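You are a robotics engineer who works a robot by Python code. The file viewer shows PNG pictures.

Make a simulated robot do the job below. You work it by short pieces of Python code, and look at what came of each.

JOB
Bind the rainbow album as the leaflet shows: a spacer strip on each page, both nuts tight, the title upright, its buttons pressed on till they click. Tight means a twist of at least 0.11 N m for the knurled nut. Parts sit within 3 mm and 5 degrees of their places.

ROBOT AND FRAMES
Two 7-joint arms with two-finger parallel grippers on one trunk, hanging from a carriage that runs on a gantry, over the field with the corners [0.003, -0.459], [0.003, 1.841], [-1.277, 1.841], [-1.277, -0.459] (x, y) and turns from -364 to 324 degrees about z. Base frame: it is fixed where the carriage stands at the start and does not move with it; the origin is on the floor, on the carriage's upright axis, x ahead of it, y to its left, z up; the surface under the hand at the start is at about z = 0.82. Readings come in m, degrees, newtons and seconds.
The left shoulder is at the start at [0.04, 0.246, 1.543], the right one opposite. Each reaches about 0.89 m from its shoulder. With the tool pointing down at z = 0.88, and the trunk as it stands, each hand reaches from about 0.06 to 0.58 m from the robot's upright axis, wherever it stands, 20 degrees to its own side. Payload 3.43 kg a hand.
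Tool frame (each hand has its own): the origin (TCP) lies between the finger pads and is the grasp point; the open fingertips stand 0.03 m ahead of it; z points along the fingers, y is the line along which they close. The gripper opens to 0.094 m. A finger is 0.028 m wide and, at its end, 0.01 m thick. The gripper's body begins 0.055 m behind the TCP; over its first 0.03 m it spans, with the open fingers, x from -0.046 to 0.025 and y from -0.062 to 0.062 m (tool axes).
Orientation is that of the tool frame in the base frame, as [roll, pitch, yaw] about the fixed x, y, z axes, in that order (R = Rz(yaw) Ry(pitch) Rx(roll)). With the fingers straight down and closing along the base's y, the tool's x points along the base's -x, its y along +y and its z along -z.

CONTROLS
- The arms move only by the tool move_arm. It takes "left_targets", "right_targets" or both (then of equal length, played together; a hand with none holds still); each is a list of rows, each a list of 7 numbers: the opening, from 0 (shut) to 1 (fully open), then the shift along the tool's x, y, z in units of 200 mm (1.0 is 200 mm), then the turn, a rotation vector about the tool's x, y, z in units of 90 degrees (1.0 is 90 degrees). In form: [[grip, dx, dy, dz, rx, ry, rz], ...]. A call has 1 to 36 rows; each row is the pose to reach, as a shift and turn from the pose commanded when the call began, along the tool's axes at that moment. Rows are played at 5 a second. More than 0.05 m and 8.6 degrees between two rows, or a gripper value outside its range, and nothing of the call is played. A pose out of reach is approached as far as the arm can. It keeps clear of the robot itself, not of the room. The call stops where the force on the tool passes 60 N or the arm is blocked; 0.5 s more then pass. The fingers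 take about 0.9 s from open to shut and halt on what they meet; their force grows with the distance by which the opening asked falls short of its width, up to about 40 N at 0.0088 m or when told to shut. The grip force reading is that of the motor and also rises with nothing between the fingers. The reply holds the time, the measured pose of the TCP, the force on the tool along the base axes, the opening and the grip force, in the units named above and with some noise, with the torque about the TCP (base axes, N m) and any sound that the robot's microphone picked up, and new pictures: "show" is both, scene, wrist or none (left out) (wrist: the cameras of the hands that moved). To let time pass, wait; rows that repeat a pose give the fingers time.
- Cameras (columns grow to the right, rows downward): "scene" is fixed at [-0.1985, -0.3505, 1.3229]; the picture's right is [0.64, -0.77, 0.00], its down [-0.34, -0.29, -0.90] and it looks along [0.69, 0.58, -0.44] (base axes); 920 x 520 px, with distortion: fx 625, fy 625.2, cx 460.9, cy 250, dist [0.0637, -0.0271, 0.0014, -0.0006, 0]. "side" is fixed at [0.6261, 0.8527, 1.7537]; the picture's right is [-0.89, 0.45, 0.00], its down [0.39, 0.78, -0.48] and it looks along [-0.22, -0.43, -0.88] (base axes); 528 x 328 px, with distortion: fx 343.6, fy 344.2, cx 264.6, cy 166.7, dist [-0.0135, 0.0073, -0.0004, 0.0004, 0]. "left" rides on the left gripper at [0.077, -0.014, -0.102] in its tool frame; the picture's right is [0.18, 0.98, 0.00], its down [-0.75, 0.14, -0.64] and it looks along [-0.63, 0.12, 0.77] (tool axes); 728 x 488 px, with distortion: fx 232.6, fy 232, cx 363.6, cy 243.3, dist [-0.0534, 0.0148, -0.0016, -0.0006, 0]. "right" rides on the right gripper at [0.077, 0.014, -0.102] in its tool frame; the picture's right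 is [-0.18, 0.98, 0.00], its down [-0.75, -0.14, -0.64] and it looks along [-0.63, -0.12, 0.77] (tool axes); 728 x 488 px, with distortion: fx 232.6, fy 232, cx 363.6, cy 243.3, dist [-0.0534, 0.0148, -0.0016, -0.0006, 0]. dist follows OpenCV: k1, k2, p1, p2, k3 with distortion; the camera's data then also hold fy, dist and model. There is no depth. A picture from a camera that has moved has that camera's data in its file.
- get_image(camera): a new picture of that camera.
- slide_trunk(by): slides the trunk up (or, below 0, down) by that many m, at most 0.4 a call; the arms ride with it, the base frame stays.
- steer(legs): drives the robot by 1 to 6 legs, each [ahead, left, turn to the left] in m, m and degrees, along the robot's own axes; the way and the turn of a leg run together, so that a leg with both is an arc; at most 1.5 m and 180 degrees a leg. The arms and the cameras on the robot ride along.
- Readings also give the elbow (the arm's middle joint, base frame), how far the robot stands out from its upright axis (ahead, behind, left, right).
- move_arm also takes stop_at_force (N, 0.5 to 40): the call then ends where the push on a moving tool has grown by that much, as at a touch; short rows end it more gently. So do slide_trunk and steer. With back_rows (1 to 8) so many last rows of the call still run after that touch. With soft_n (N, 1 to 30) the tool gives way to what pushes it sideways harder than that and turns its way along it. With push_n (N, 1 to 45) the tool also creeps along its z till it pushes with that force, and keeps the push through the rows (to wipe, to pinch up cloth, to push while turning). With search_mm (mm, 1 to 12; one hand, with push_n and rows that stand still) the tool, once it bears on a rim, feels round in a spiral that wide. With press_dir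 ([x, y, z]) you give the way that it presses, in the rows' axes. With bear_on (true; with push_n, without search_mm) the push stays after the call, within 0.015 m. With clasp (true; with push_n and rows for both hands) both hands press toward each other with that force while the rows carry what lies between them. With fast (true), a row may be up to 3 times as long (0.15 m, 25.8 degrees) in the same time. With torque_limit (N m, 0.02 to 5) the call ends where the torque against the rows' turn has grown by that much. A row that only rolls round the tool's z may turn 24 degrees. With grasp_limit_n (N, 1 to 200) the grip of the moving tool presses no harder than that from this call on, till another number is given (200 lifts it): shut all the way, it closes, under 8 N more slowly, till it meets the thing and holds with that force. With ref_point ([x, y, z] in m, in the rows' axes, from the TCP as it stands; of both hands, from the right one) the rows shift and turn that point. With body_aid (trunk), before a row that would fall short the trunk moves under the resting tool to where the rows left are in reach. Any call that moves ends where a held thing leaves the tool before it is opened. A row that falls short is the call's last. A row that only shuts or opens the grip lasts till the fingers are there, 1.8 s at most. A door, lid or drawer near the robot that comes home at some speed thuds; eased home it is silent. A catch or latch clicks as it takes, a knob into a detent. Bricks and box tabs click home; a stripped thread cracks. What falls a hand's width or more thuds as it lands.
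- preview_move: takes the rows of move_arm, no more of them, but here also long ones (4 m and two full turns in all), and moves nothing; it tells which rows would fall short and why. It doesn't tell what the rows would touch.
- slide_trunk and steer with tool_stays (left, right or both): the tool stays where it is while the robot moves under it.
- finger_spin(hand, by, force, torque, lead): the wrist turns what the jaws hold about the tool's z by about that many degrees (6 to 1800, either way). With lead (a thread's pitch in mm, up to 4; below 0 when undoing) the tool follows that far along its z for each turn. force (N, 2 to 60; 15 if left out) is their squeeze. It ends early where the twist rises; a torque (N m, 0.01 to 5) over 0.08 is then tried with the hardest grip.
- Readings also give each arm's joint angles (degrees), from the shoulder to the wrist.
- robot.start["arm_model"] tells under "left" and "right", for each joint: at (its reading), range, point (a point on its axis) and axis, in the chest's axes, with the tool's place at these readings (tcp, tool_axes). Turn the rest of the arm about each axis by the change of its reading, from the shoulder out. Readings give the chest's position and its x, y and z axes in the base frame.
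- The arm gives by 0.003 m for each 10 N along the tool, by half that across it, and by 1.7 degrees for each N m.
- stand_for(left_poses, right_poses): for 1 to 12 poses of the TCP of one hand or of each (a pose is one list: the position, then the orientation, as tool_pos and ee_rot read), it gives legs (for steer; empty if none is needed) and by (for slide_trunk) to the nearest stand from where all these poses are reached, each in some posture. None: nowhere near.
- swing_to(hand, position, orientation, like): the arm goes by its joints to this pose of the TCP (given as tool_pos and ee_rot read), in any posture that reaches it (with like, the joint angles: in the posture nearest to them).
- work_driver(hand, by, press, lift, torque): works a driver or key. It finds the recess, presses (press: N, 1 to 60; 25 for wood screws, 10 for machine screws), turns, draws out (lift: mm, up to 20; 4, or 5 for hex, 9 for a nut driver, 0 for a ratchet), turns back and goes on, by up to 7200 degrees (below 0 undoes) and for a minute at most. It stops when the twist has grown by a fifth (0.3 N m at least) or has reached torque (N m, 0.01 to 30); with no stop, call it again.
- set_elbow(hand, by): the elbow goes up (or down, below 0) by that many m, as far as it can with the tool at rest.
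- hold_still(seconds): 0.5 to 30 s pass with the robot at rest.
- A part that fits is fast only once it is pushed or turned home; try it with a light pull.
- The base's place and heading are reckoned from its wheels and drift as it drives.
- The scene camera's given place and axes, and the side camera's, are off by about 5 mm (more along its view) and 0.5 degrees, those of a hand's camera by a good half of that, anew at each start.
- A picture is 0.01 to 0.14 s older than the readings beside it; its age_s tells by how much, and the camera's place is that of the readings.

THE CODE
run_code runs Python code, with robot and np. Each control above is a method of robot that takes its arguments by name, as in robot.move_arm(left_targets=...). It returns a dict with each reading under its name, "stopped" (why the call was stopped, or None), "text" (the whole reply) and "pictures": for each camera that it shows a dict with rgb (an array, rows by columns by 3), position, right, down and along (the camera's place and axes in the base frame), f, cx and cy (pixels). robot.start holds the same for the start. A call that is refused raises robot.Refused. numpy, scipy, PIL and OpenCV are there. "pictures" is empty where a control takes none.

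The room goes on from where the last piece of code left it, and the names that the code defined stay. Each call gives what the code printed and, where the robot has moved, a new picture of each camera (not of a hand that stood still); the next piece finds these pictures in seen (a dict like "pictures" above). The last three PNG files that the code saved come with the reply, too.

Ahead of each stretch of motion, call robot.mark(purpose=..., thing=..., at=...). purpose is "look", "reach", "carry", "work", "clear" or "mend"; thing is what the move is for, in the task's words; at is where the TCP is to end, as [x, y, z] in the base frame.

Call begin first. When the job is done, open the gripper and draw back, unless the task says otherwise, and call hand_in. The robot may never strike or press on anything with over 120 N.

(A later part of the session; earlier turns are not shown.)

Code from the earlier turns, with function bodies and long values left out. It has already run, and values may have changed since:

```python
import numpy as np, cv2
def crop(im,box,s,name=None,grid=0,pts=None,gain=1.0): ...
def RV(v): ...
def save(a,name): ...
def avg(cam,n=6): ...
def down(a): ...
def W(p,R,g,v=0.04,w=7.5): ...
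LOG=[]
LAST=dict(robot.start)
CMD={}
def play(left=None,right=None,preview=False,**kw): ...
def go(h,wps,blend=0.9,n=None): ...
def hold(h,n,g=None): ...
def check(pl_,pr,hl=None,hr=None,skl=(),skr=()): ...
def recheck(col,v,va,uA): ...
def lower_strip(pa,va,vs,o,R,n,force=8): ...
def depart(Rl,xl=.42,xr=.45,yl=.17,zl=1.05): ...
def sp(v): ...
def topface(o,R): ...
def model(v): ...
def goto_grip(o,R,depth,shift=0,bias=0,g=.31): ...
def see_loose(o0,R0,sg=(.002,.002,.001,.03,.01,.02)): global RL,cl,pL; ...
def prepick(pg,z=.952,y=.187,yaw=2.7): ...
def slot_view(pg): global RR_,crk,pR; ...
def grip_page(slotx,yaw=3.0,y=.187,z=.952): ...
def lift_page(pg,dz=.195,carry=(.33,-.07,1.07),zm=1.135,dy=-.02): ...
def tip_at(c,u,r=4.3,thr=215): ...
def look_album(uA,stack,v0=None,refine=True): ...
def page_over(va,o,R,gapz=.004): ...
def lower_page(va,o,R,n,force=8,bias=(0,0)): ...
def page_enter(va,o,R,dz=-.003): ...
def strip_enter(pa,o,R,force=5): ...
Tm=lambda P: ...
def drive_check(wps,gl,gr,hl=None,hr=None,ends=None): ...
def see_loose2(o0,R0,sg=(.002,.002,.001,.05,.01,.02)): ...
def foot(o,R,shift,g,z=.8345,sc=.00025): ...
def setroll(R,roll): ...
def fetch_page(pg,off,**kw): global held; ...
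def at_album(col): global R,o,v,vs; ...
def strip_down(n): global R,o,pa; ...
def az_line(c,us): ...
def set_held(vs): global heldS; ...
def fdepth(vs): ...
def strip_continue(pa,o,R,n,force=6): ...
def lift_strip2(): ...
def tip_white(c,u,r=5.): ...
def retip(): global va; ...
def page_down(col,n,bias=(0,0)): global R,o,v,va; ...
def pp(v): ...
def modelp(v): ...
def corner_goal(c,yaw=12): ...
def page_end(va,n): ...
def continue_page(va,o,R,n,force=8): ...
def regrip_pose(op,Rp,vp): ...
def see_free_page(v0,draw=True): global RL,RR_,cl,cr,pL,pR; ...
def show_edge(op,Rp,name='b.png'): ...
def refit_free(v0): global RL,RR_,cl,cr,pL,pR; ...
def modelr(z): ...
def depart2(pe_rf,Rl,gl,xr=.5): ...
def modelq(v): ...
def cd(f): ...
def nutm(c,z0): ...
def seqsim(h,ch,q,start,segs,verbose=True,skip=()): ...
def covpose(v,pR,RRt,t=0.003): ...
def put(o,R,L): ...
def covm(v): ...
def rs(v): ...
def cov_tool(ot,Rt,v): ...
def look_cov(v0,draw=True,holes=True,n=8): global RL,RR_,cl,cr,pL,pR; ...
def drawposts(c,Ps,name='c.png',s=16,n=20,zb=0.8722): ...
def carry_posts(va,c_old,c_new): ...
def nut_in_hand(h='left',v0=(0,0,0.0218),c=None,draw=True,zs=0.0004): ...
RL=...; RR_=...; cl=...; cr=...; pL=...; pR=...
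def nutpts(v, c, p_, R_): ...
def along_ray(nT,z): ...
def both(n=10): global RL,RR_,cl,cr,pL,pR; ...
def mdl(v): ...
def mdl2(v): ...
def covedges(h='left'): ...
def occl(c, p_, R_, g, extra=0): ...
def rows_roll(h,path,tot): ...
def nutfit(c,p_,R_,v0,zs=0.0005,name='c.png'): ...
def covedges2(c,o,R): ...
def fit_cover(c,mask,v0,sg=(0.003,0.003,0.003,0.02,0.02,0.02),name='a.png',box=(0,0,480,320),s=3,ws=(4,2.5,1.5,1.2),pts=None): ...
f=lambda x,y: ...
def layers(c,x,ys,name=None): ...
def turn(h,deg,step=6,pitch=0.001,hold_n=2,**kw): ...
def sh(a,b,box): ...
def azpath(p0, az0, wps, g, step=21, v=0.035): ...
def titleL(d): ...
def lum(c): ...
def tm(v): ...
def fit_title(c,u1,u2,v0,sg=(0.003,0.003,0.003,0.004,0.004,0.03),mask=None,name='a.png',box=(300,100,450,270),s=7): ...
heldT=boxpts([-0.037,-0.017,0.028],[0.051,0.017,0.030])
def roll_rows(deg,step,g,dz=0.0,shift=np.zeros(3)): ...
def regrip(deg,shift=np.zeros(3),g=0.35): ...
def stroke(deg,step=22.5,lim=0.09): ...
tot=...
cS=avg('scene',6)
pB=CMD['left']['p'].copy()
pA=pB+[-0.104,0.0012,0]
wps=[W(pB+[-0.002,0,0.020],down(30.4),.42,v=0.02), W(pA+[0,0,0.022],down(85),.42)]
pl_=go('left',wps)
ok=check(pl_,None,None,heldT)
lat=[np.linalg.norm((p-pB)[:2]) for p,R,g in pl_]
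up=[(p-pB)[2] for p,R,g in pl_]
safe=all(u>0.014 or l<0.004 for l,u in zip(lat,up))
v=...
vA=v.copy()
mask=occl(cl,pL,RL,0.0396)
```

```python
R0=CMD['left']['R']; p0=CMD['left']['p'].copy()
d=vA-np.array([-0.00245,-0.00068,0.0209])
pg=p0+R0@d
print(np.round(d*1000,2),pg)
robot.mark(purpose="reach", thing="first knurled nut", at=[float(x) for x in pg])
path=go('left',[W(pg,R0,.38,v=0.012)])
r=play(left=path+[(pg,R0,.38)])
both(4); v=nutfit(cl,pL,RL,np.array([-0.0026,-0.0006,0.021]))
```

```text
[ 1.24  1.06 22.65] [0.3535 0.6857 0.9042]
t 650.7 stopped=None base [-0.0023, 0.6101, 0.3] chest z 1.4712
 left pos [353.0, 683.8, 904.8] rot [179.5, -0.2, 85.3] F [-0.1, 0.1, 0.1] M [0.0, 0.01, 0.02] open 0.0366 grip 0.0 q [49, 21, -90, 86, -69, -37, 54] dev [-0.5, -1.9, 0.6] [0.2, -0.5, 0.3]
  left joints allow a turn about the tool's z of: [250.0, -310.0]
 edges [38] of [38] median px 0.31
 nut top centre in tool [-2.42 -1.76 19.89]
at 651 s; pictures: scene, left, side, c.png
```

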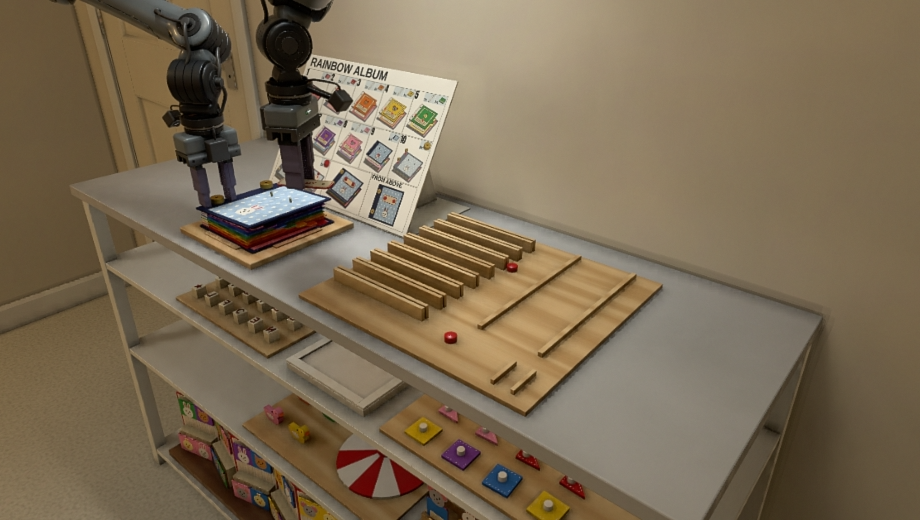

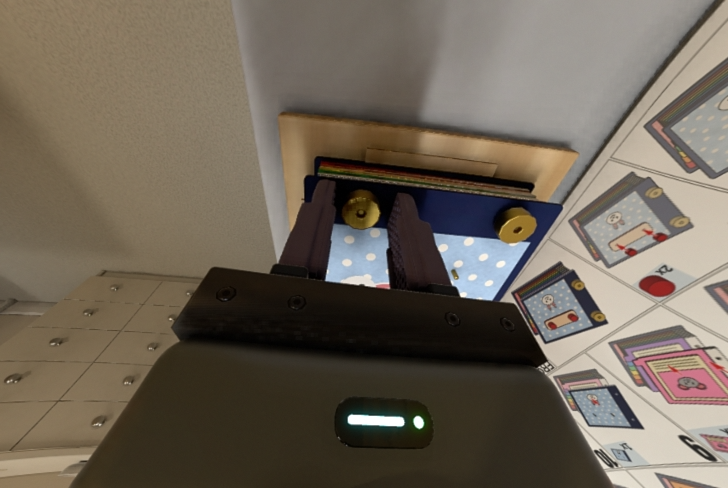

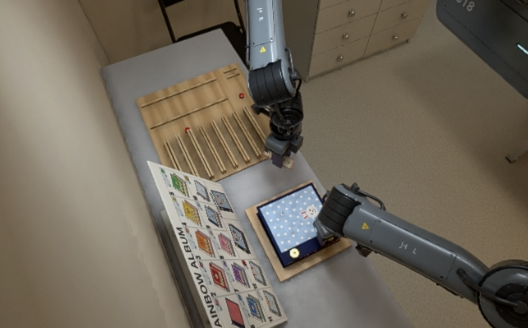

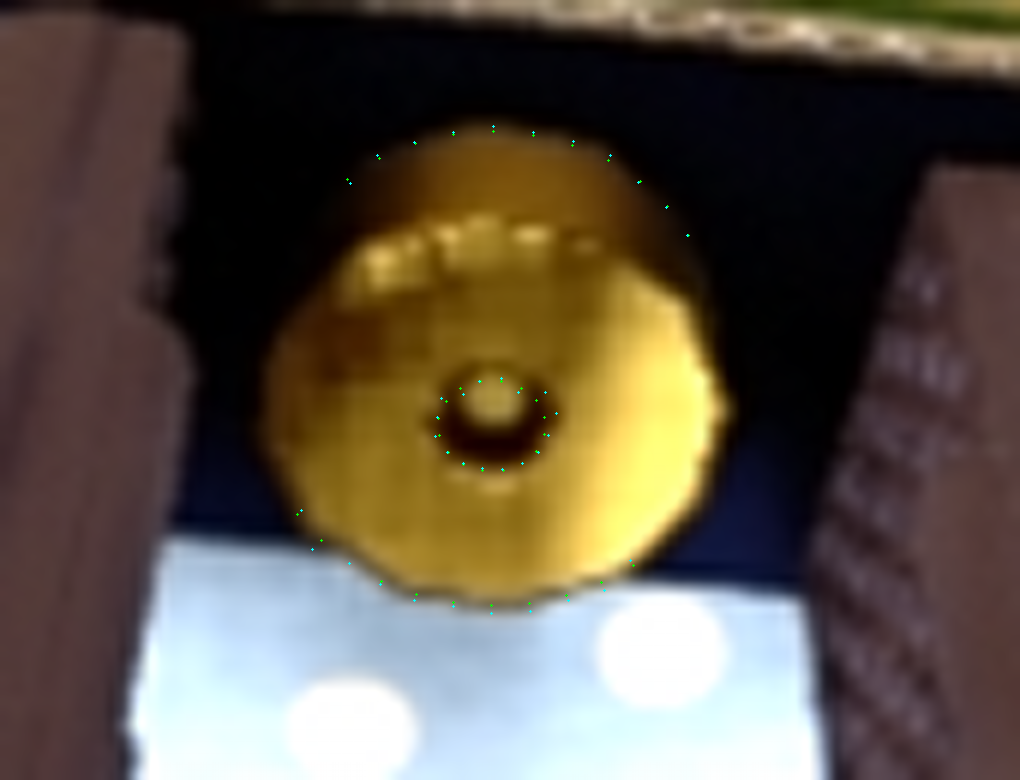

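```python
R0=CMD['left']['R']; p0=CMD['left']['p'].copy()
pg=p0+R0@np.array([0,-0.0009,-0.0006])
robot.mark(purpose="work", thing="first knurled nut", at=[float(x) for x in pg])
r=play(left=[(pg,R0,.30),(pg,R0,0.0),(pg,R0,0.0)],grasp_limit_n=18)
if r['left_opening']>0.019 and r['left_grasp_force']>10:
    r=stroke(24,step=2,lim=0.20)
    print(LAST['text'][-400:])
```

```text
t 652.4 stopped=None base [-0.0023, 0.6101, 0.3] chest z 1.4712
 left pos [352.6, 684.1, 906.7] rot [179.7, -0.2, 85.2] F [0.7, 0.2, 0.0] M [0.02, -0.06, -0.02] open 0.0223 grip 15.5 q [49, 22, -90, 87, -69, -37, 54] dev [-0.0, -1.7, 1.9] [0.2, -0.3, 0.2]
  left_mean force: [-0.43, 0.06, 0.38]
  right_mean force: [-0.26, 0.32, 0.45]
  left joints allow a turn about the tool's z of: [250.0, -140.0]
t 656.8 stopped=None base [-0.0023, 0.6101, 0.3] chest z 1.4713
 left pos [353.1, 684.2, 906.6] rot [179.9, -0.4, 61.5] F [0.1, -0.3, 2.1] M [0.01, -0.01, 0.09] open 0.0216 grip 15.4 q [52, 21, -95, 87, -67, -35, 32] dev [0.5, -1.6, 1.8] [0.3, -0.3, 0.5]
  left joints allow a turn about the tool's z of: [230.0, -340.0]
[65.7, 34.3, -99.1, 102.3, -71.2, -24.3, 35.7]
right_elbow: [0.3058, 0.197, 1.346]
left joints allow a turn about the tool's z of: [230.0, -340.0]
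trunk travel left (down, up): [-0.626, 0.155]
robot x, y, heading: [-0.0023, 0.6101, 0.3]
stands out: [0.476, 0.094, 0.409, 0.482]
chest position: [-0.0024, 0.61, 1.4713]
chest axes: [[1.0, 0.001, 0.0001], [-0.001, 1.0, 0.0001], [-0.0001, -0.0001, 1.0]]
at 657 s; pictures: scene, left, side
```

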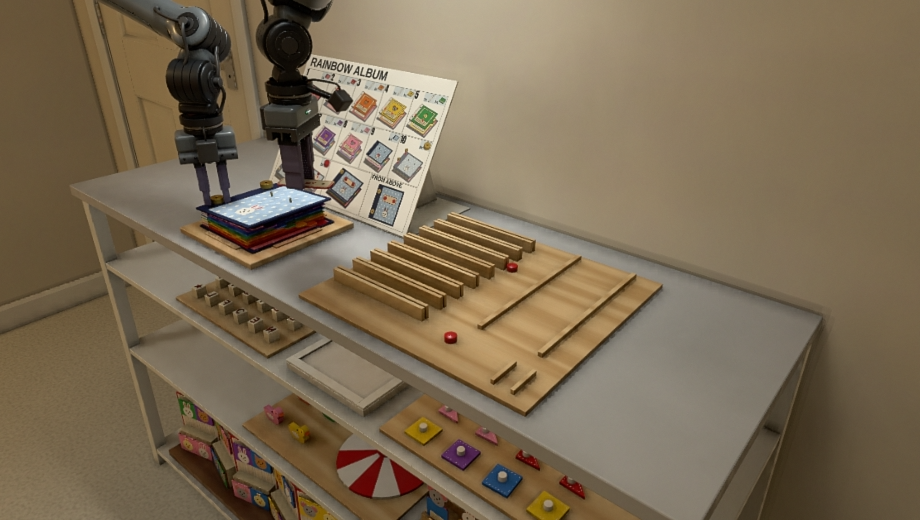

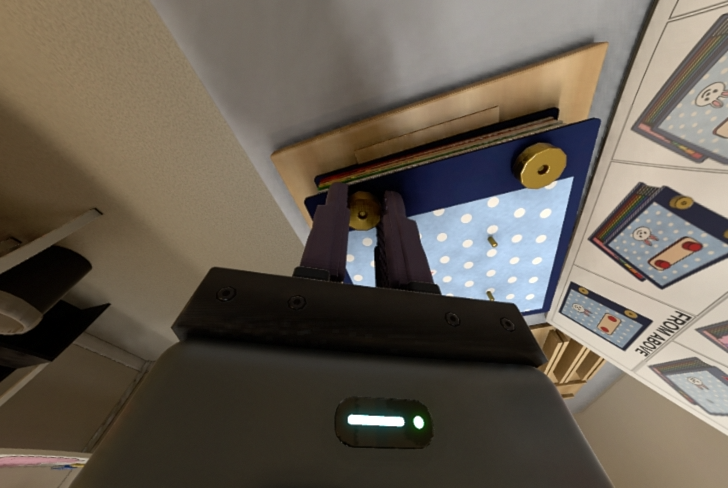

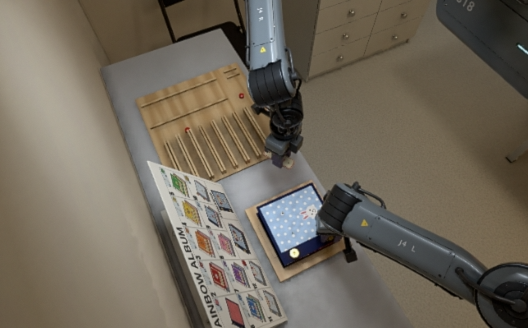

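```python
c_A0=avg('left',4)
r=stroke(30,step=2,lim=0.15)
c_A1=avg('left',4)
a=crop(c_A0['rgb'],(330,175,400,245),9,gain=2.0); b=crop(c_A1['rgb'],(330,175,400,245),9,gain=2.0)
save(np.hstack([np.array(a),np.array(b)]),'a.png')
```

```text
t 661.5 stopped=stopped in row 15 (left hand): the torque grew by the amount asked; the commanded pose is now the measured one base [-0.0023, 0.6101, 0.3] chest z 1.4712
 left pos [353.8, 683.3, 904.4] rot [179.8, -0.2, 33.5] F [0.2, -0.1, -1.5] M [-0.01, -0.01, -0.09] open 0.0216 grip 16.0 q [56, 21, -101, 88, -64, -31, 7] dev [1.2, -2.5, -0.3] [-0.1, -0.3, -0.0]
  left joints allow a turn about the tool's z of: [200.0, -360.0]
  stopped in row 15 (left hand): the torque grew by the amount asked; the commanded pose is now the measured one
at 662 s; pictures: scene, left, side, a.png
```

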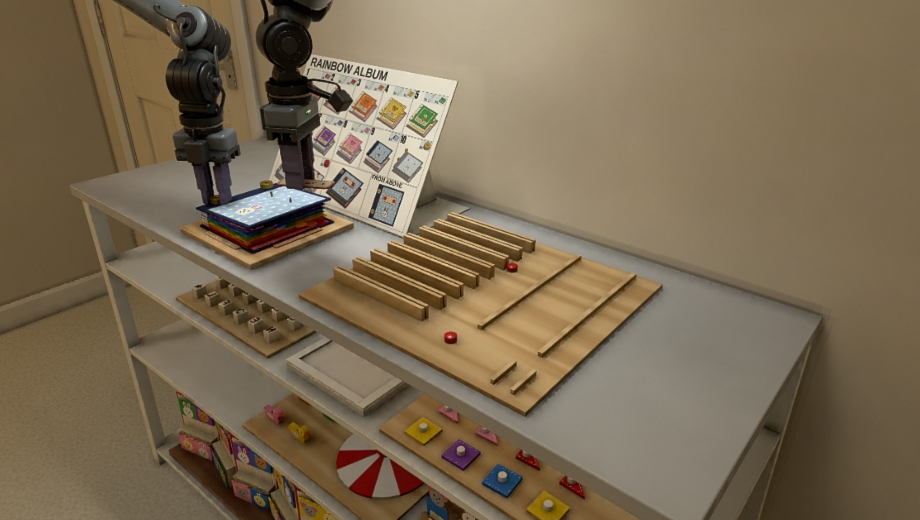

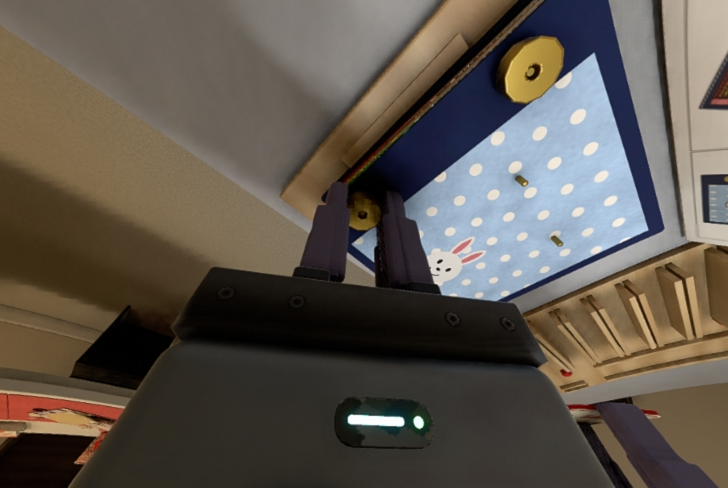

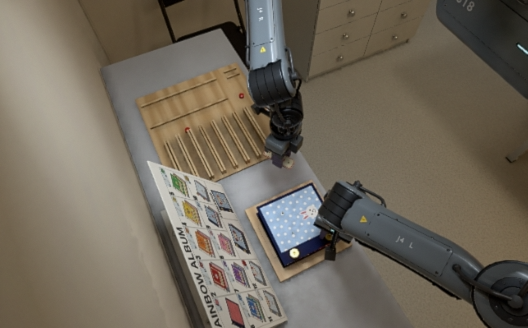

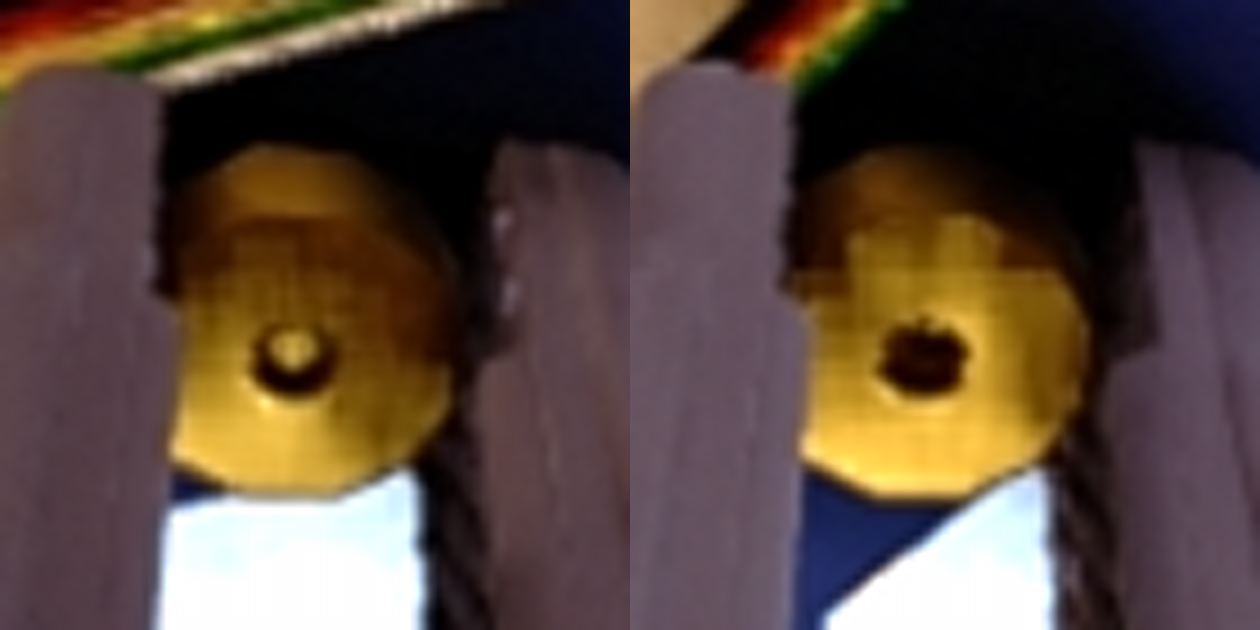

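```python
import time
ms=[]
for i in range(12):
    r=robot.get_image(camera='side')
    ms.append([r['time_s']]+list(r['left_moment'])+list(r['left_ft_force'])+[r['left_ee_rot'][2]])
ms=np.array(ms); print(ms); print(ms.mean(0), ms.std(0))
for e in LOG[-48:-22]:
    print({k:e.get(k) for k in ['time_s','left_tool_pos','left_ee_rot','left_moment','left_opening']}, (e.get('stopped') or '')[:60])
```

```text
Traceback (most recent call last):
  File "code229", line 5, in <module>
    ms.append([r['time_s']]+list(r['left_moment'])+list(r['left_ft_force'])+[r['left_ee_rot'][2]])
               ~^^^^^^^^^^
KeyError: 'time_s'
at 662 s; pictures: none, as the robot has not moved
```

```python
print(r.keys())
for i,e in enumerate(LOG[-70:]):
    print(e.get('time_s'), np.round(np.array(e.get('left_tool_pos'))*1000,1), e.get('left_ee_rot')[2], e.get('left_moment'), e.get('left_ft_force'), e.get('left_opening'), (e.get('stopped') or '')[:50])
```

```text
dict_keys(['stopped', 'text', 'taken', 'pictures'])
358.6 [291.4 242.8 886.6] -176.1 [0.02, -0.01, -0.01] [-0.4, 0.4, 0.9] 0.0395 
360.2 [295.5 242.3 859.5] -176.0 [0.0, 0.01, -0.01] [0.2, 0.2, 0.4] 0.0383 
362.4 [295.5 242.3 859.4] -176.0 [0.03, -0.02, 0.02] [-0.2, 0.1, 0.7] 0.0229 
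366.5 [ 301.1  442.1 1019.7] -155.7 [0.0, 0.01, 0.01] [-0.5, 0.2, -0.5] 0.0229 
369.3 [ 411.8  738.9 1019.3] 178.9 [0.04, 0.0, 0.0] [0.6, -0.7, 0.4] 0.0229 
371.0 [409.7 742.2 951.7] 179.9 [0.01, 0.02, 0.01] [-0.1, 0.1, -0.1] 0.0229 
373.1 [409.7 742.2 951.8] 179.9 [0.0, 0.03, 0.03] [0.2, -0.5, -0.7] 0.0229 
374.5 [409.8 742.4 951.9] 179.9 [0.01, -0.01, 0.01] [-0.2, -0.7, -0.1] 0.0229 
375.9 [352.3 681.5 942.7] 179.8 [-0.02, 0.01, -0.03] [-0.8, -0.8, 0.4] 0.0229 
377.7 [352.8 682.6 918.5] 179.9 [0.01, -0.02, 0.01] [0.4, 1.0, -1.5] 0.0229 
378.4 [354.7 681.7 916.4] 179.9 [-0.05, -0.01, -0.02] [-0.5, 0.3, -0.5] 0.0229 
380.0 [356.4 681.6 913.3] 179.9 [0.03, 0.01, -0.02] [-0.2, 0.2, 0.1] 0.0229 stopped in row 5 (left hand): the force on the too
383.7 [356.4 681.6 913.2] 179.9 [-0.01, 0.04, -0.02] [0.3, -0.7, 0.4] 0.0229 
387.0 [356.4 681.2 913.2] 179.9 [-0.02, 0.01, 0.0] [0.6, 0.0, -1.1] 0.0229 
393.0 [356.3 683.7 907.8] -159.9 [-0.05, 0.09, -0.01] [-0.5, 2.9, 5.5] 0.0217 
394.9 [354.4 684.3 909. ] -159.9 [0.0, 0.0, -0.05] [-0.3, -0.5, -0.1] 0.0325 
397.4 [354.9 683.6 911.5] 60.4 [-0.01, 0.01, -0.01] [0.4, -0.6, 0.1] 0.0325 
398.0 [351.8 683.2 911.3] 60.1 [-0.02, 0.01, -0.02] [-0.9, 0.5, -0.3] 0.0325 
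415.6 [353.  681.2 910.7] -120.2 [-0.03, 0.02, 0.01] [-0.1, -0.7, -0.8] 0.0349 
472.7 [351.6 683.9 907.5] -120.9 [0.0, 0.01, 0.0] [1.2, 0.0, -0.2] 0.0349 
497.9 [351.9 683.7 906.8] -120.4 [-0.04, 0.01, -0.02] [-0.7, -0.5, -0.1] 0.0347 
513.1 [352.  683.8 906.4] -120.5 [0.01, 0.02, 0.02] [1.0, -0.3, 0.1] 0.0347 
515.0 [352.2 684.  905.5] 14.6 [-0.01, -0.04, 0.01] [0.0, 0.4, -0.5] 0.0347 
516.5 [352.4 683.2 905.9] 14.7 [-0.05, -0.05, -0.01] [0.3, -0.4, 0.7] 0.0215 
519.0 [352.3 683.  905.8] -15.4 [0.1, 0.0, 0.09] [2.3, 1.7, 0.1] 0.0215 
521.2 [352.5 683.2 905.8] -27.0 [-0.04, 0.01, 0.12] [1.2, 0.7, -0.3] 0.0215 
524.3 [352.4 683.1 905.7] -57.4 [0.01, 0.02, 0.11] [1.5, 2.0, -0.3] 0.0215 
527.7 [352.3 682.8 905.7] -92.3 [0.08, 0.06, 0.01] [0.2, 1.0, 0.8] 0.0215 stopped in row 9 (left hand): the torque grew by t
530.8 [351.9 683.2 906.1] -102.5 [-0.04, 0.01, -0.08] [-0.3, -0.7, -0.1] 0.0215 stopped in row 7 (left hand): the torque grew by t
531.6 [351.9 683.3 906.1] -102.5 [-0.01, -0.01, 0.03] [0.2, 0.4, -0.5] 0.0396 
536.9 [ 421.4  751.6 1020.2] 65.1 [0.0, 0.03, 0.01] [0.6, -0.7, 0.8] 0.0396 
539.9 [ 415.9  310.8 1020.1] 65.7 [-0.01, -0.01, 0.03] [0.3, -0.3, -0.3] 0.0396 
542.4 [480.  142.5 894.5] 90.1 [0.0, -0.03, 0.01] [0.9, -0.6, -1.3] 0.0396 
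543.9 [474.8 143.1 861.8] 90.1 [0.0, 0.0, 0.02] [-0.2, -0.1, -0.2] 0.0364 
545.5 [476.4 145.8 860.5] 90.1 [0.0, -0.02, -0.02] [-0.1, 0.0, 0.4] 0.0231 
549.3 [ 439.9  313.2 1000.2] 178.0 [0.0, 0.0, 0.01] [-1.1, -0.2, 0.0] 0.0231 
551.0 [ 440.   313.  1000.2] 177.9 [-0.02, 0.0, 0.02] [0.0, 0.0, -0.1] 0.0231 
553.0 [ 440.   312.9 1000.1] 177.9 [0.03, -0.01, 0.0] [1.1, -0.6, -1.1] 0.0231 stopped in row 7 (right hand): the force on the to
554.3 [ 440.1  312.9 1000.2] 177.9 [-0.02, -0.02, 0.0] [0.2, 0.2, -0.6] 0.0231 
555.9 [ 440.   313.  1000.1] 177.9 [0.04, 0.01, 0.0] [0.5, 0.3, -0.8] 0.0231 
558.4 [ 440.   313.1 1000.2] 177.9 [0.0, 0.02, 0.01] [0.1, 0.2, -0.8] 0.0231 
561.5 [ 440.6  794.4 1000.2] 177.9 [0.04, -0.03, 0.01] [-0.4, -0.5, 0.7] 0.0231 
563.0 [453.  683.8 950.2] -179.8 [0.01, 0.0, -0.01] [0.1, 0.8, -1.1] 0.0231 
564.4 [455.9 684.  917.7] -179.9 [0.01, -0.03, 0.0] [0.8, 0.5, 0.0] 0.0231 
566.5 [456.5 683.  911.9] -179.9 [-0.03, 0.06, 0.03] [-1.7, 1.3, 0.6] 0.0231 stopped in row 8 (left hand): the force on the too
570.0 [456.2 680.5 910.5] -120.1 [-0.01, -0.03, 0.0] [-1.0, 0.0, 4.1] 0.0231 
574.7 [456.4 682.5 910.1] 165.1 [-0.03, -0.02, -0.04] [-0.6, -0.5, 0.8] 0.0218 
577.7 [456.3 683.2 910.2] -105.0 [-0.04, -0.03, -0.01] [-2.0, -1.6, 1.5] 0.0218 
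582.2 [456.3 681.6 910.7] 165.1 [0.04, 0.0, -0.01] [0.1, 0.1, -0.4] 0.0218 
585.0 [456.8 683.  909.2] -105.1 [0.02, 0.01, 0.0] [0.8, 3.7, -0.1] 0.0218 
589.6 [458.6 682.  909.8] 165.2 [-0.02, -0.01, 0.0] [-0.8, 1.2, -0.8] 0.0218 
592.7 [456.9 681.9 910.6] -104.9 [0.02, -0.11, -0.03] [-0.3, 0.0, 0.0] 0.0218 
597.4 [456.8 681.5 910.3] 165.0 [-0.02, -0.05, -0.03] [0.1, 0.2, 0.0] 0.0218 
600.5 [456.4 682.6 907.9] -105.0 [0.07, -0.02, 0.05] [0.3, 0.1, -0.6] 0.0218 
605.0 [456.6 682.6 908.7] 164.9 [-0.05, -0.02, 0.02] [-0.5, -0.3, 0.8] 0.0218 
607.8 [456.6 682.7 908.4] -105.2 [0.06, 0.04, -0.03] [0.2, -0.5, 0.5] 0.0217 
612.4 [456.7 683.2 907.9] 165.0 [0.03, 0.01, 0.02] [-0.5, 0.4, -0.2] 0.0218 
616.4 [457.7 682.1 906.7] -105.2 [-0.03, -0.07, 0.02] [0.5, 0.3, -0.5] 0.0218 
620.9 [457.4 682.  906.5] 164.8 [-0.05, 0.0, 0.03] [0.4, 0.4, -1.0] 0.0218 
627.3 [457.6 681.8 906.2] -15.1 [0.03, -0.01, 0.05] [1.1, 0.7, -0.7] 0.0218 
636.4 [456.8 681.8 905.8] -124.9 [0.0, 0.03, 0.03] [-3.3, -0.3, 1.4] 0.0218 
640.9 [458.  682.7 906. ] 55.2 [-0.05, -0.02, 0.02] [1.6, 0.9, -0.3] 0.0218 
643.1 [457.8 682.3 906. ] 40.3 [-0.01, -0.04, -0.08] [0.4, 0.2, 0.4] 0.0218 stopped in row 5 (left hand): the torque grew by t
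646.1 [456.8 681.9 905.7] 30.4 [-0.01, -0.02, -0.07] [0.4, 1.7, -0.1] 0.0218 stopped in row 6 (left hand): the torque grew by t
647.0 [456.3 681.5 905.5] 30.4 [0.0, 0.05, 0.03] [-0.3, 1.1, 0.2] 0.0396 
649.7 [352.5 680.9 926.6] 85.4 [-0.02, -0.01, 0.0] [-0.4, -0.1, 0.4] 0.0396 
650.7 [353.  683.8 904.8] 85.3 [0.0, 0.01, 0.02] [-0.1, 0.1, 0.1] 0.0366 
652.4 [352.6 684.1 906.7] 85.2 [0.02, -0.06, -0.02] [0.7, 0.2, 0.0] 0.0223 
656.8 [353.1 684.2 906.6] 61.5 [0.01, -0.01, 0.09] [0.1, -0.3, 2.1] 0.0216 
661.5 [353.8 683.3 904.4] 33.5 [-0.01, -0.01, -0.09] [0.2, -0.1, -1.5] 0.0216 stopped in row 15 (left hand): the torque grew by
at 662 s; pictures: none, as the robot has not moved
```

```python
both(10)
cS2=avg('scene',10)
mask=occl(cl,pL,RL,0.0216/0.094)
vc,oc,Rc=fit_cover(cl,mask,[0.405,0.6825,0.871,-0.073,0,-0.012],name='a.png',box=(320,0,700,320),s=3)
maskR=occl(cr,pR,RR_,0.032/0.094)
try:
    vr,orr,Rr=fit_cover(cr,maskR,[0.405,0.6825,0.871,-0.073,0,-0.012],name='b.png',box=(220,150,420,310),s=5)
except Exception as e: print(e)
a=crop(cS['rgb'],(185,175,345,260),6,gain=1.3); b=crop(cS2['rgb'],(185,175,345,260),6,gain=1.3)
save(np.vstack([np.array(a),np.array(b)]),'c.png')
```

```text
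edges [108] of [176] median px 0.17
 cover [403.19 684.36 871.75] [-3.89 -0.48 -1.07] holes [[351.2, 685.32, 871.28], [455.18, 683.41, 872.22]]
 edges [79] of [176] median px 0.09
 cover [404.95 687.43 872.21] [-3.42  2.85 -1.18] holes [[353.02, 688.58, 874.77], [456.87, 686.29, 869.66]]
at 662 s; pictures: a.png, b.png, c.png
```

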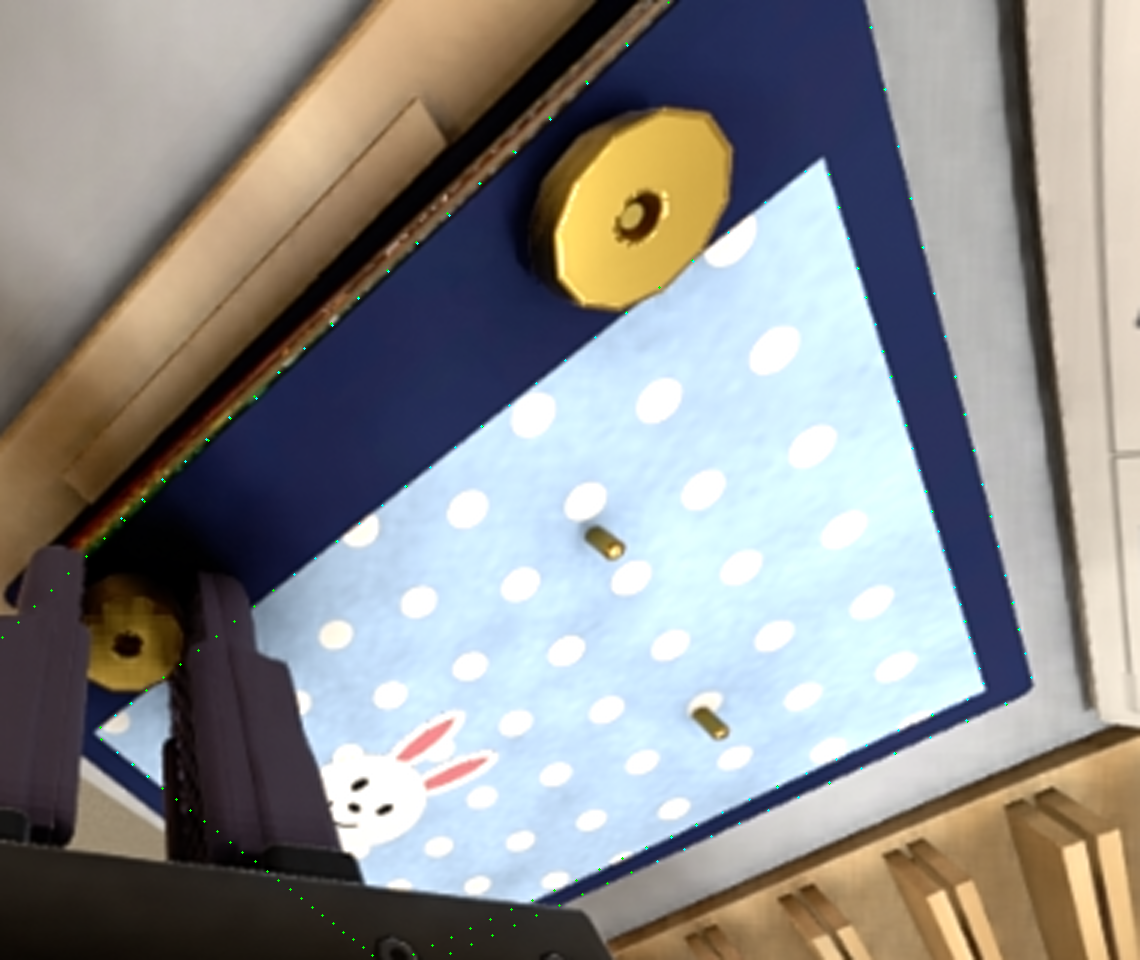

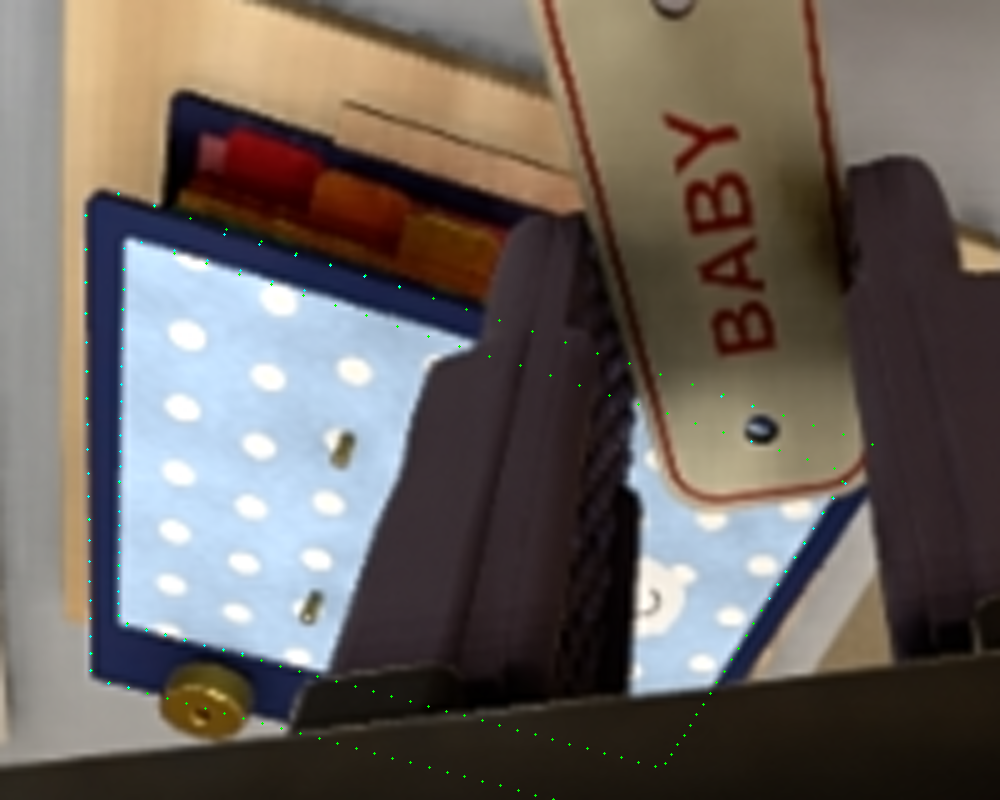

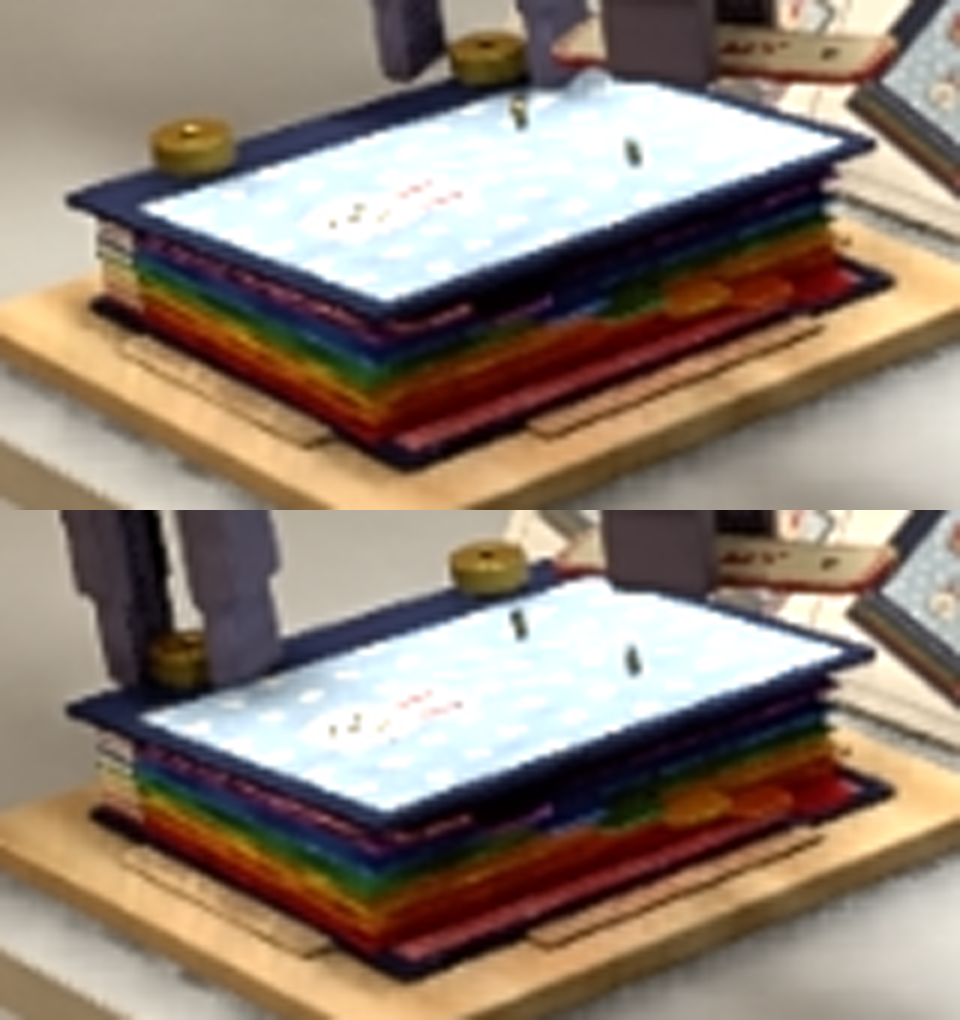

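```python
def nudge(deg,n=2):
    rows=roll_rows(deg,deg/n,dz=0) if False else [[0,0,0,0,0,0,deg*(k+1)/n/90] for k in range(n)]
    r=robot.move_arm(left_targets=rows,torque_limit=0.35)
    LOG.append(r)
    if r['stopped']: CMD['left']['R']=down(r['left_ee_rot'][2])
    else: CMD['left']['R']=CMD['left']['R']@RV([0,0,deg])
    print(r['time_s'],r['left_ee_rot'][2],r['left_moment'],r['left_ft_force'],r['left_opening'],r['stopped'])
    return r
print(sh(cS['rgb'],cS2['rgb'],(235,215,265,235)) if True else '')
tot=0;hi=0
while tot<36:
    r=nudge(3); tot+=3
    LAST=r
    if r['stopped']: break
    hi=hi+1 if r['left_moment'][2]>=0.18 else 0
    if hi>=2 or r['left_moment'][2]>=0.25: break
```

```text
Traceback (most recent call last):
  File "code232", line 9, in <module>
    print(sh(cS['rgb'],cS2['rgb'],(235,215,265,235)) if True else '')
          ~~^^^^^^^^^^^^^^^^^^^^^^^^^^^^^^^^^^^^^^^^
  File "code191", line 2, in sh
    x0,y0,x1,y1=box; A=a['rgb'][y0:y1,x0:x1].mean(2).astype(np.float32); B=b['rgb'][y0:y1,x0:x1].mean(2).astype(np.float32)
                       ~^^^^^^^
IndexError: only integers, slices (`:`), ellipsis (`...`), numpy.newaxis (`None`) and integer or boolean arrays are valid indices
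at 662 s; pictures: none, as the robot has not moved
```

```python
for box in [(235,215,265,235),(305,190,335,205),(192,200,206,214),(290,212,340,235)]:
    try: print(box,sh(cS,cS2,box))
    except Exception as e: print(e)
tot=0;hi=0
while tot<36:
    r=nudge(3); tot+=3
    LAST=r
    if r['stopped']: break
    hi=hi+1 if r['left_moment'][2]>=0.18 else 0
    if hi>=2 or r['left_moment'][2]>=0.25: break
```

```text
(235, 215, 265, 235) [-0.18 -0.07]
(305, 190, 335, 205) [-0.08 -0.09]
(192, 200, 206, 214) [0.02 0.17]
(290, 212, 340, 235) [ 0.03 -0.01]
662.2 31.2 [-0.02, 0.04, 0.27] [-0.3, 0.2, 0.5] 0.0216 None
at 662 s; pictures: scene, side
```

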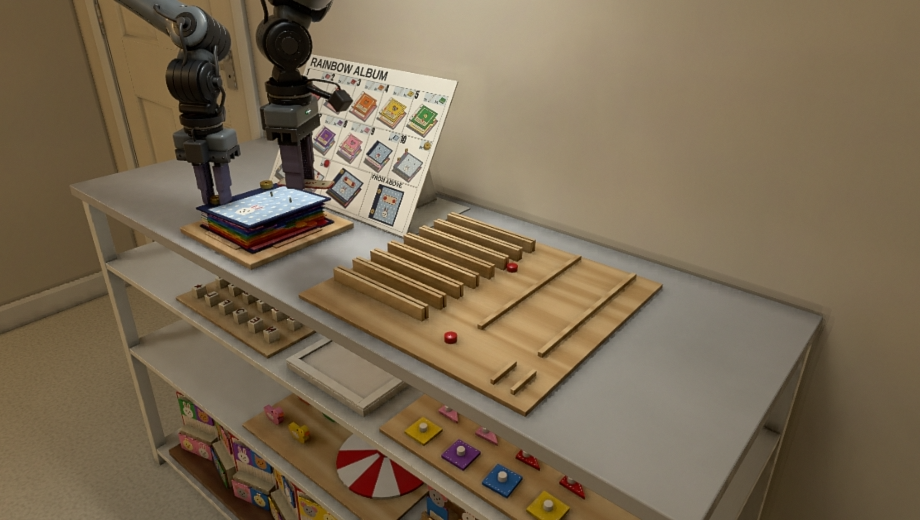

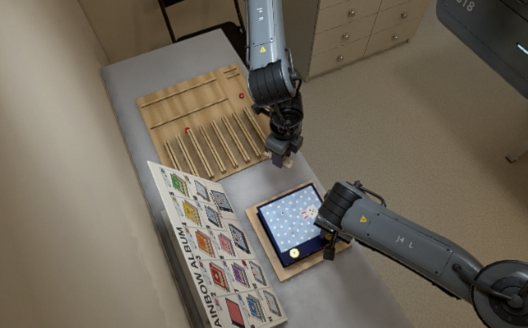

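```python
robot.mark(purpose="clear", thing="first knurled nut", at=[0.353,0.684,0.905])
r=play(left=hold('left',1,.42))
pA=CMD['left']['p'].copy(); RA=CMD['left']['R'].copy()
pB2=pB+[0,0,0.0006]
wps=[W(pA+[0.001,0,0.021],RA,.42,v=0.014), W(pB2+[-0.001,0,0.021],down(58),.42), W(pB2,down(58),.40,v=0.012)]
pl_=go('left',wps,blend=0.6)
for p,R,g in pl_: print(np.round((p-pA)*1000,1), np.round((p-pB2)*1000,1), round(np.degrees(np.arctan2(R[1,0],R[0,0])),1))
def clr(p):
    return (p[2]-pB2[2]>0.0135) or min(np.linalg.norm((p-pA)[:2]),np.linalg.norm((p-pB2)[:2]))<0.004
safe=all(clr(p) for p,R,g in pl_); print(safe)
ok=check(pl_,None,None,heldT)
if safe and ok:
    robot.mark(purpose="reach", thing="second knurled nut", at=[float(x) for x in pB2])
    r=play(left=pl_+[pl_[-1]])
    both(4); v=nutfit(cl,pL,RL,np.array([-0.0026,-0.0006,0.021]))
```

```text
t 663.0 stopped=None base [-0.0023, 0.6101, 0.3] chest z 1.4712
 left pos [353.9, 683.4, 904.3] rot [179.8, -0.3, 30.8] F [0.4, 0.0, 0.3] M [0.0, -0.04, -0.01] open 0.0400 grip 0.1 q [56, 20, -101, 88, -64, -31, 4] dev [1.3, -2.4, -0.4] [-0.0, -0.4, 0.3]
  left_mean force: [-0.25, -0.07, 0.21]
  right_mean force: [0.01, -0.05, -0.16]
  left joints allow a turn about the tool's z of: [200.0, -360.0]
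[ 0.7 -0.   7.8] [-103.     2.4    7. ] 30.6
[ 6.4 -0.1 17.1] [-97.3   2.3  16.3] 32.0
[24.9 -0.6 20.9] [-78.9   1.8  20.1] 37.0
[49.8 -1.2 21.4] [-53.9   1.3  20.6] 43.7
[75.5 -1.8 21.4] [-28.2   0.6  20.6] 50.6
[95.5 -2.2 19.2] [-8.2  0.2 18.4] 56.0
[102.7  -2.4  11.3] [-1.   0.  10.5] 57.9
[103.6  -2.4   3.4] [-0.1  0.   2.6] 58.0
[103.7  -2.4   0.8] [0. 0. 0.] 58.0
True
left     9 err 0@0 lim 17@2 arm 131leaf@8 body 74leaf@8 fin 36album@8 [60, 13, -99, 66, -63, -20, 18] [0.33 0.9  1.3 ]
gap 87 every row is in reach
t 665.1 stopped=None base [-0.0023, 0.6101, 0.3] chest z 1.4712
 left pos [457.3, 684.2, 906.9] rot [179.8, -0.2, 58.1] F [0.6, -0.4, -0.2] M [0.0, 0.04, -0.03] open 0.0378 grip 0.1 q [57, 14, -93, 66, -65, -24, 15] dev [0.9, 0.8, 1.4] [0.1, -0.3, 0.1]
  left joints allow a turn about the tool's z of: [220.0, -310.0]
 edges [38] of [38] median px 0.40
 nut top centre in tool [-3.62 -0.   21.28]
at 665 s; pictures: scene, left, side, c.png
```

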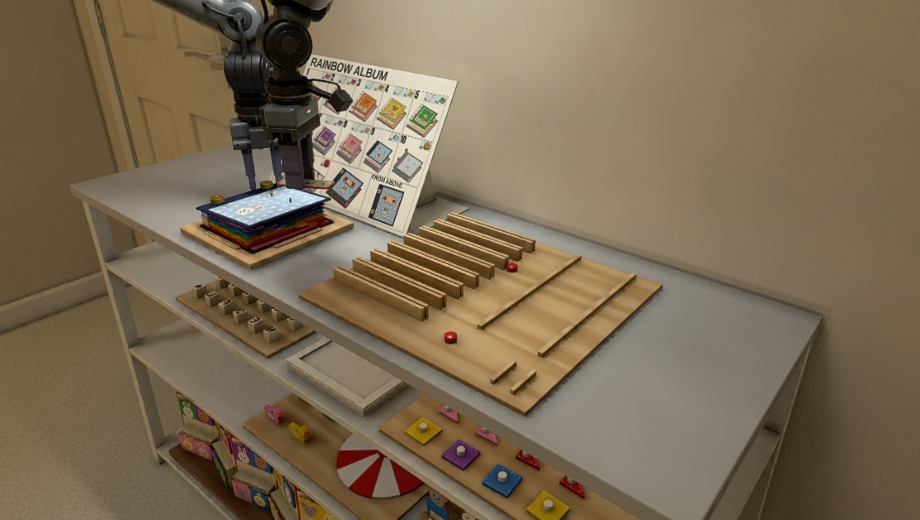

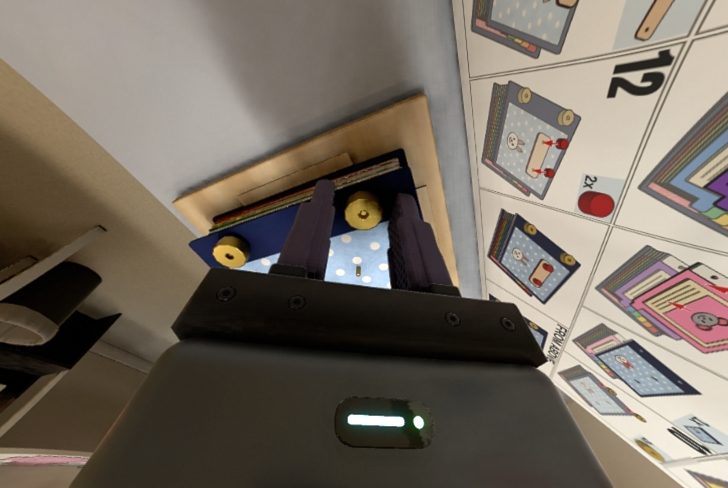

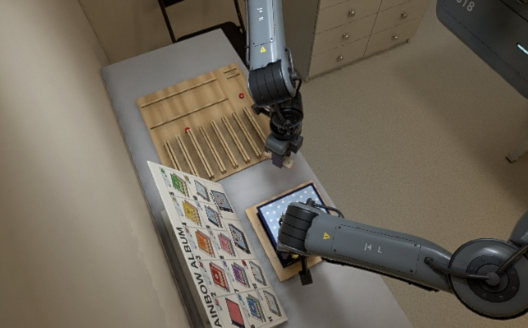

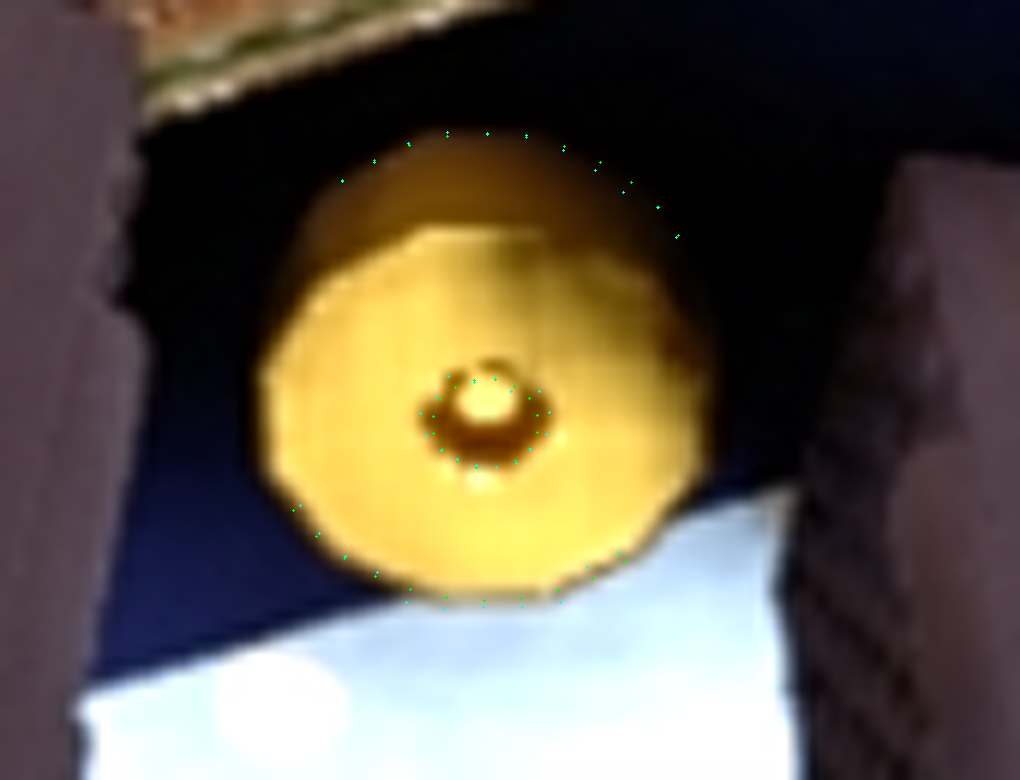

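```python
R0=CMD['left']['R']; p0=CMD['left']['p'].copy()
pg=p0+R0@np.array([-0.0011,0.0006,0.0])
robot.mark(purpose="work", thing="second knurled nut", at=[float(x) for x in pg])
r=play(left=[(pg,R0,.30),(pg,R0,0.0),(pg,R0,0.0)],grasp_limit_n=18)
for k in range(3):
    r=nudge(2.0); LAST=r
    if r['stopped'] or r['left_moment'][2]>=0.19: break
```

```text
t 666.6 stopped=None base [-0.0023, 0.6101, 0.3] chest z 1.4712
 left pos [456.3, 680.7, 907.9] rot [179.8, -0.2, 58.1] F [0.0, 1.3, 0.9] M [0.01, 0.02, -0.02] open 0.0231 grip 15.6 q [57, 14, -93, 66, -66, -25, 15] dev [0.0, -1.4, 2.4] [0.1, -0.3, 0.1]
  left_mean force: [0.19, 0.03, 0.29]
  right_mean force: [0.26, 0.24, 0.25]
  left joints allow a turn about the tool's z of: [220.0, -310.0]
667.2 56.8 [-0.03, 0.0, 0.1] [0.0, 0.8, 0.0] 0.0232 None
667.7 54.8 [0.03, 0.02, 0.11] [-2.2, 1.0, 0.7] 0.0232 None
668.3 52.7 [0.0, -0.05, 0.13] [0.3, 0.7, 0.6] 0.0232 None
at 668 s; pictures: scene, left, side
```

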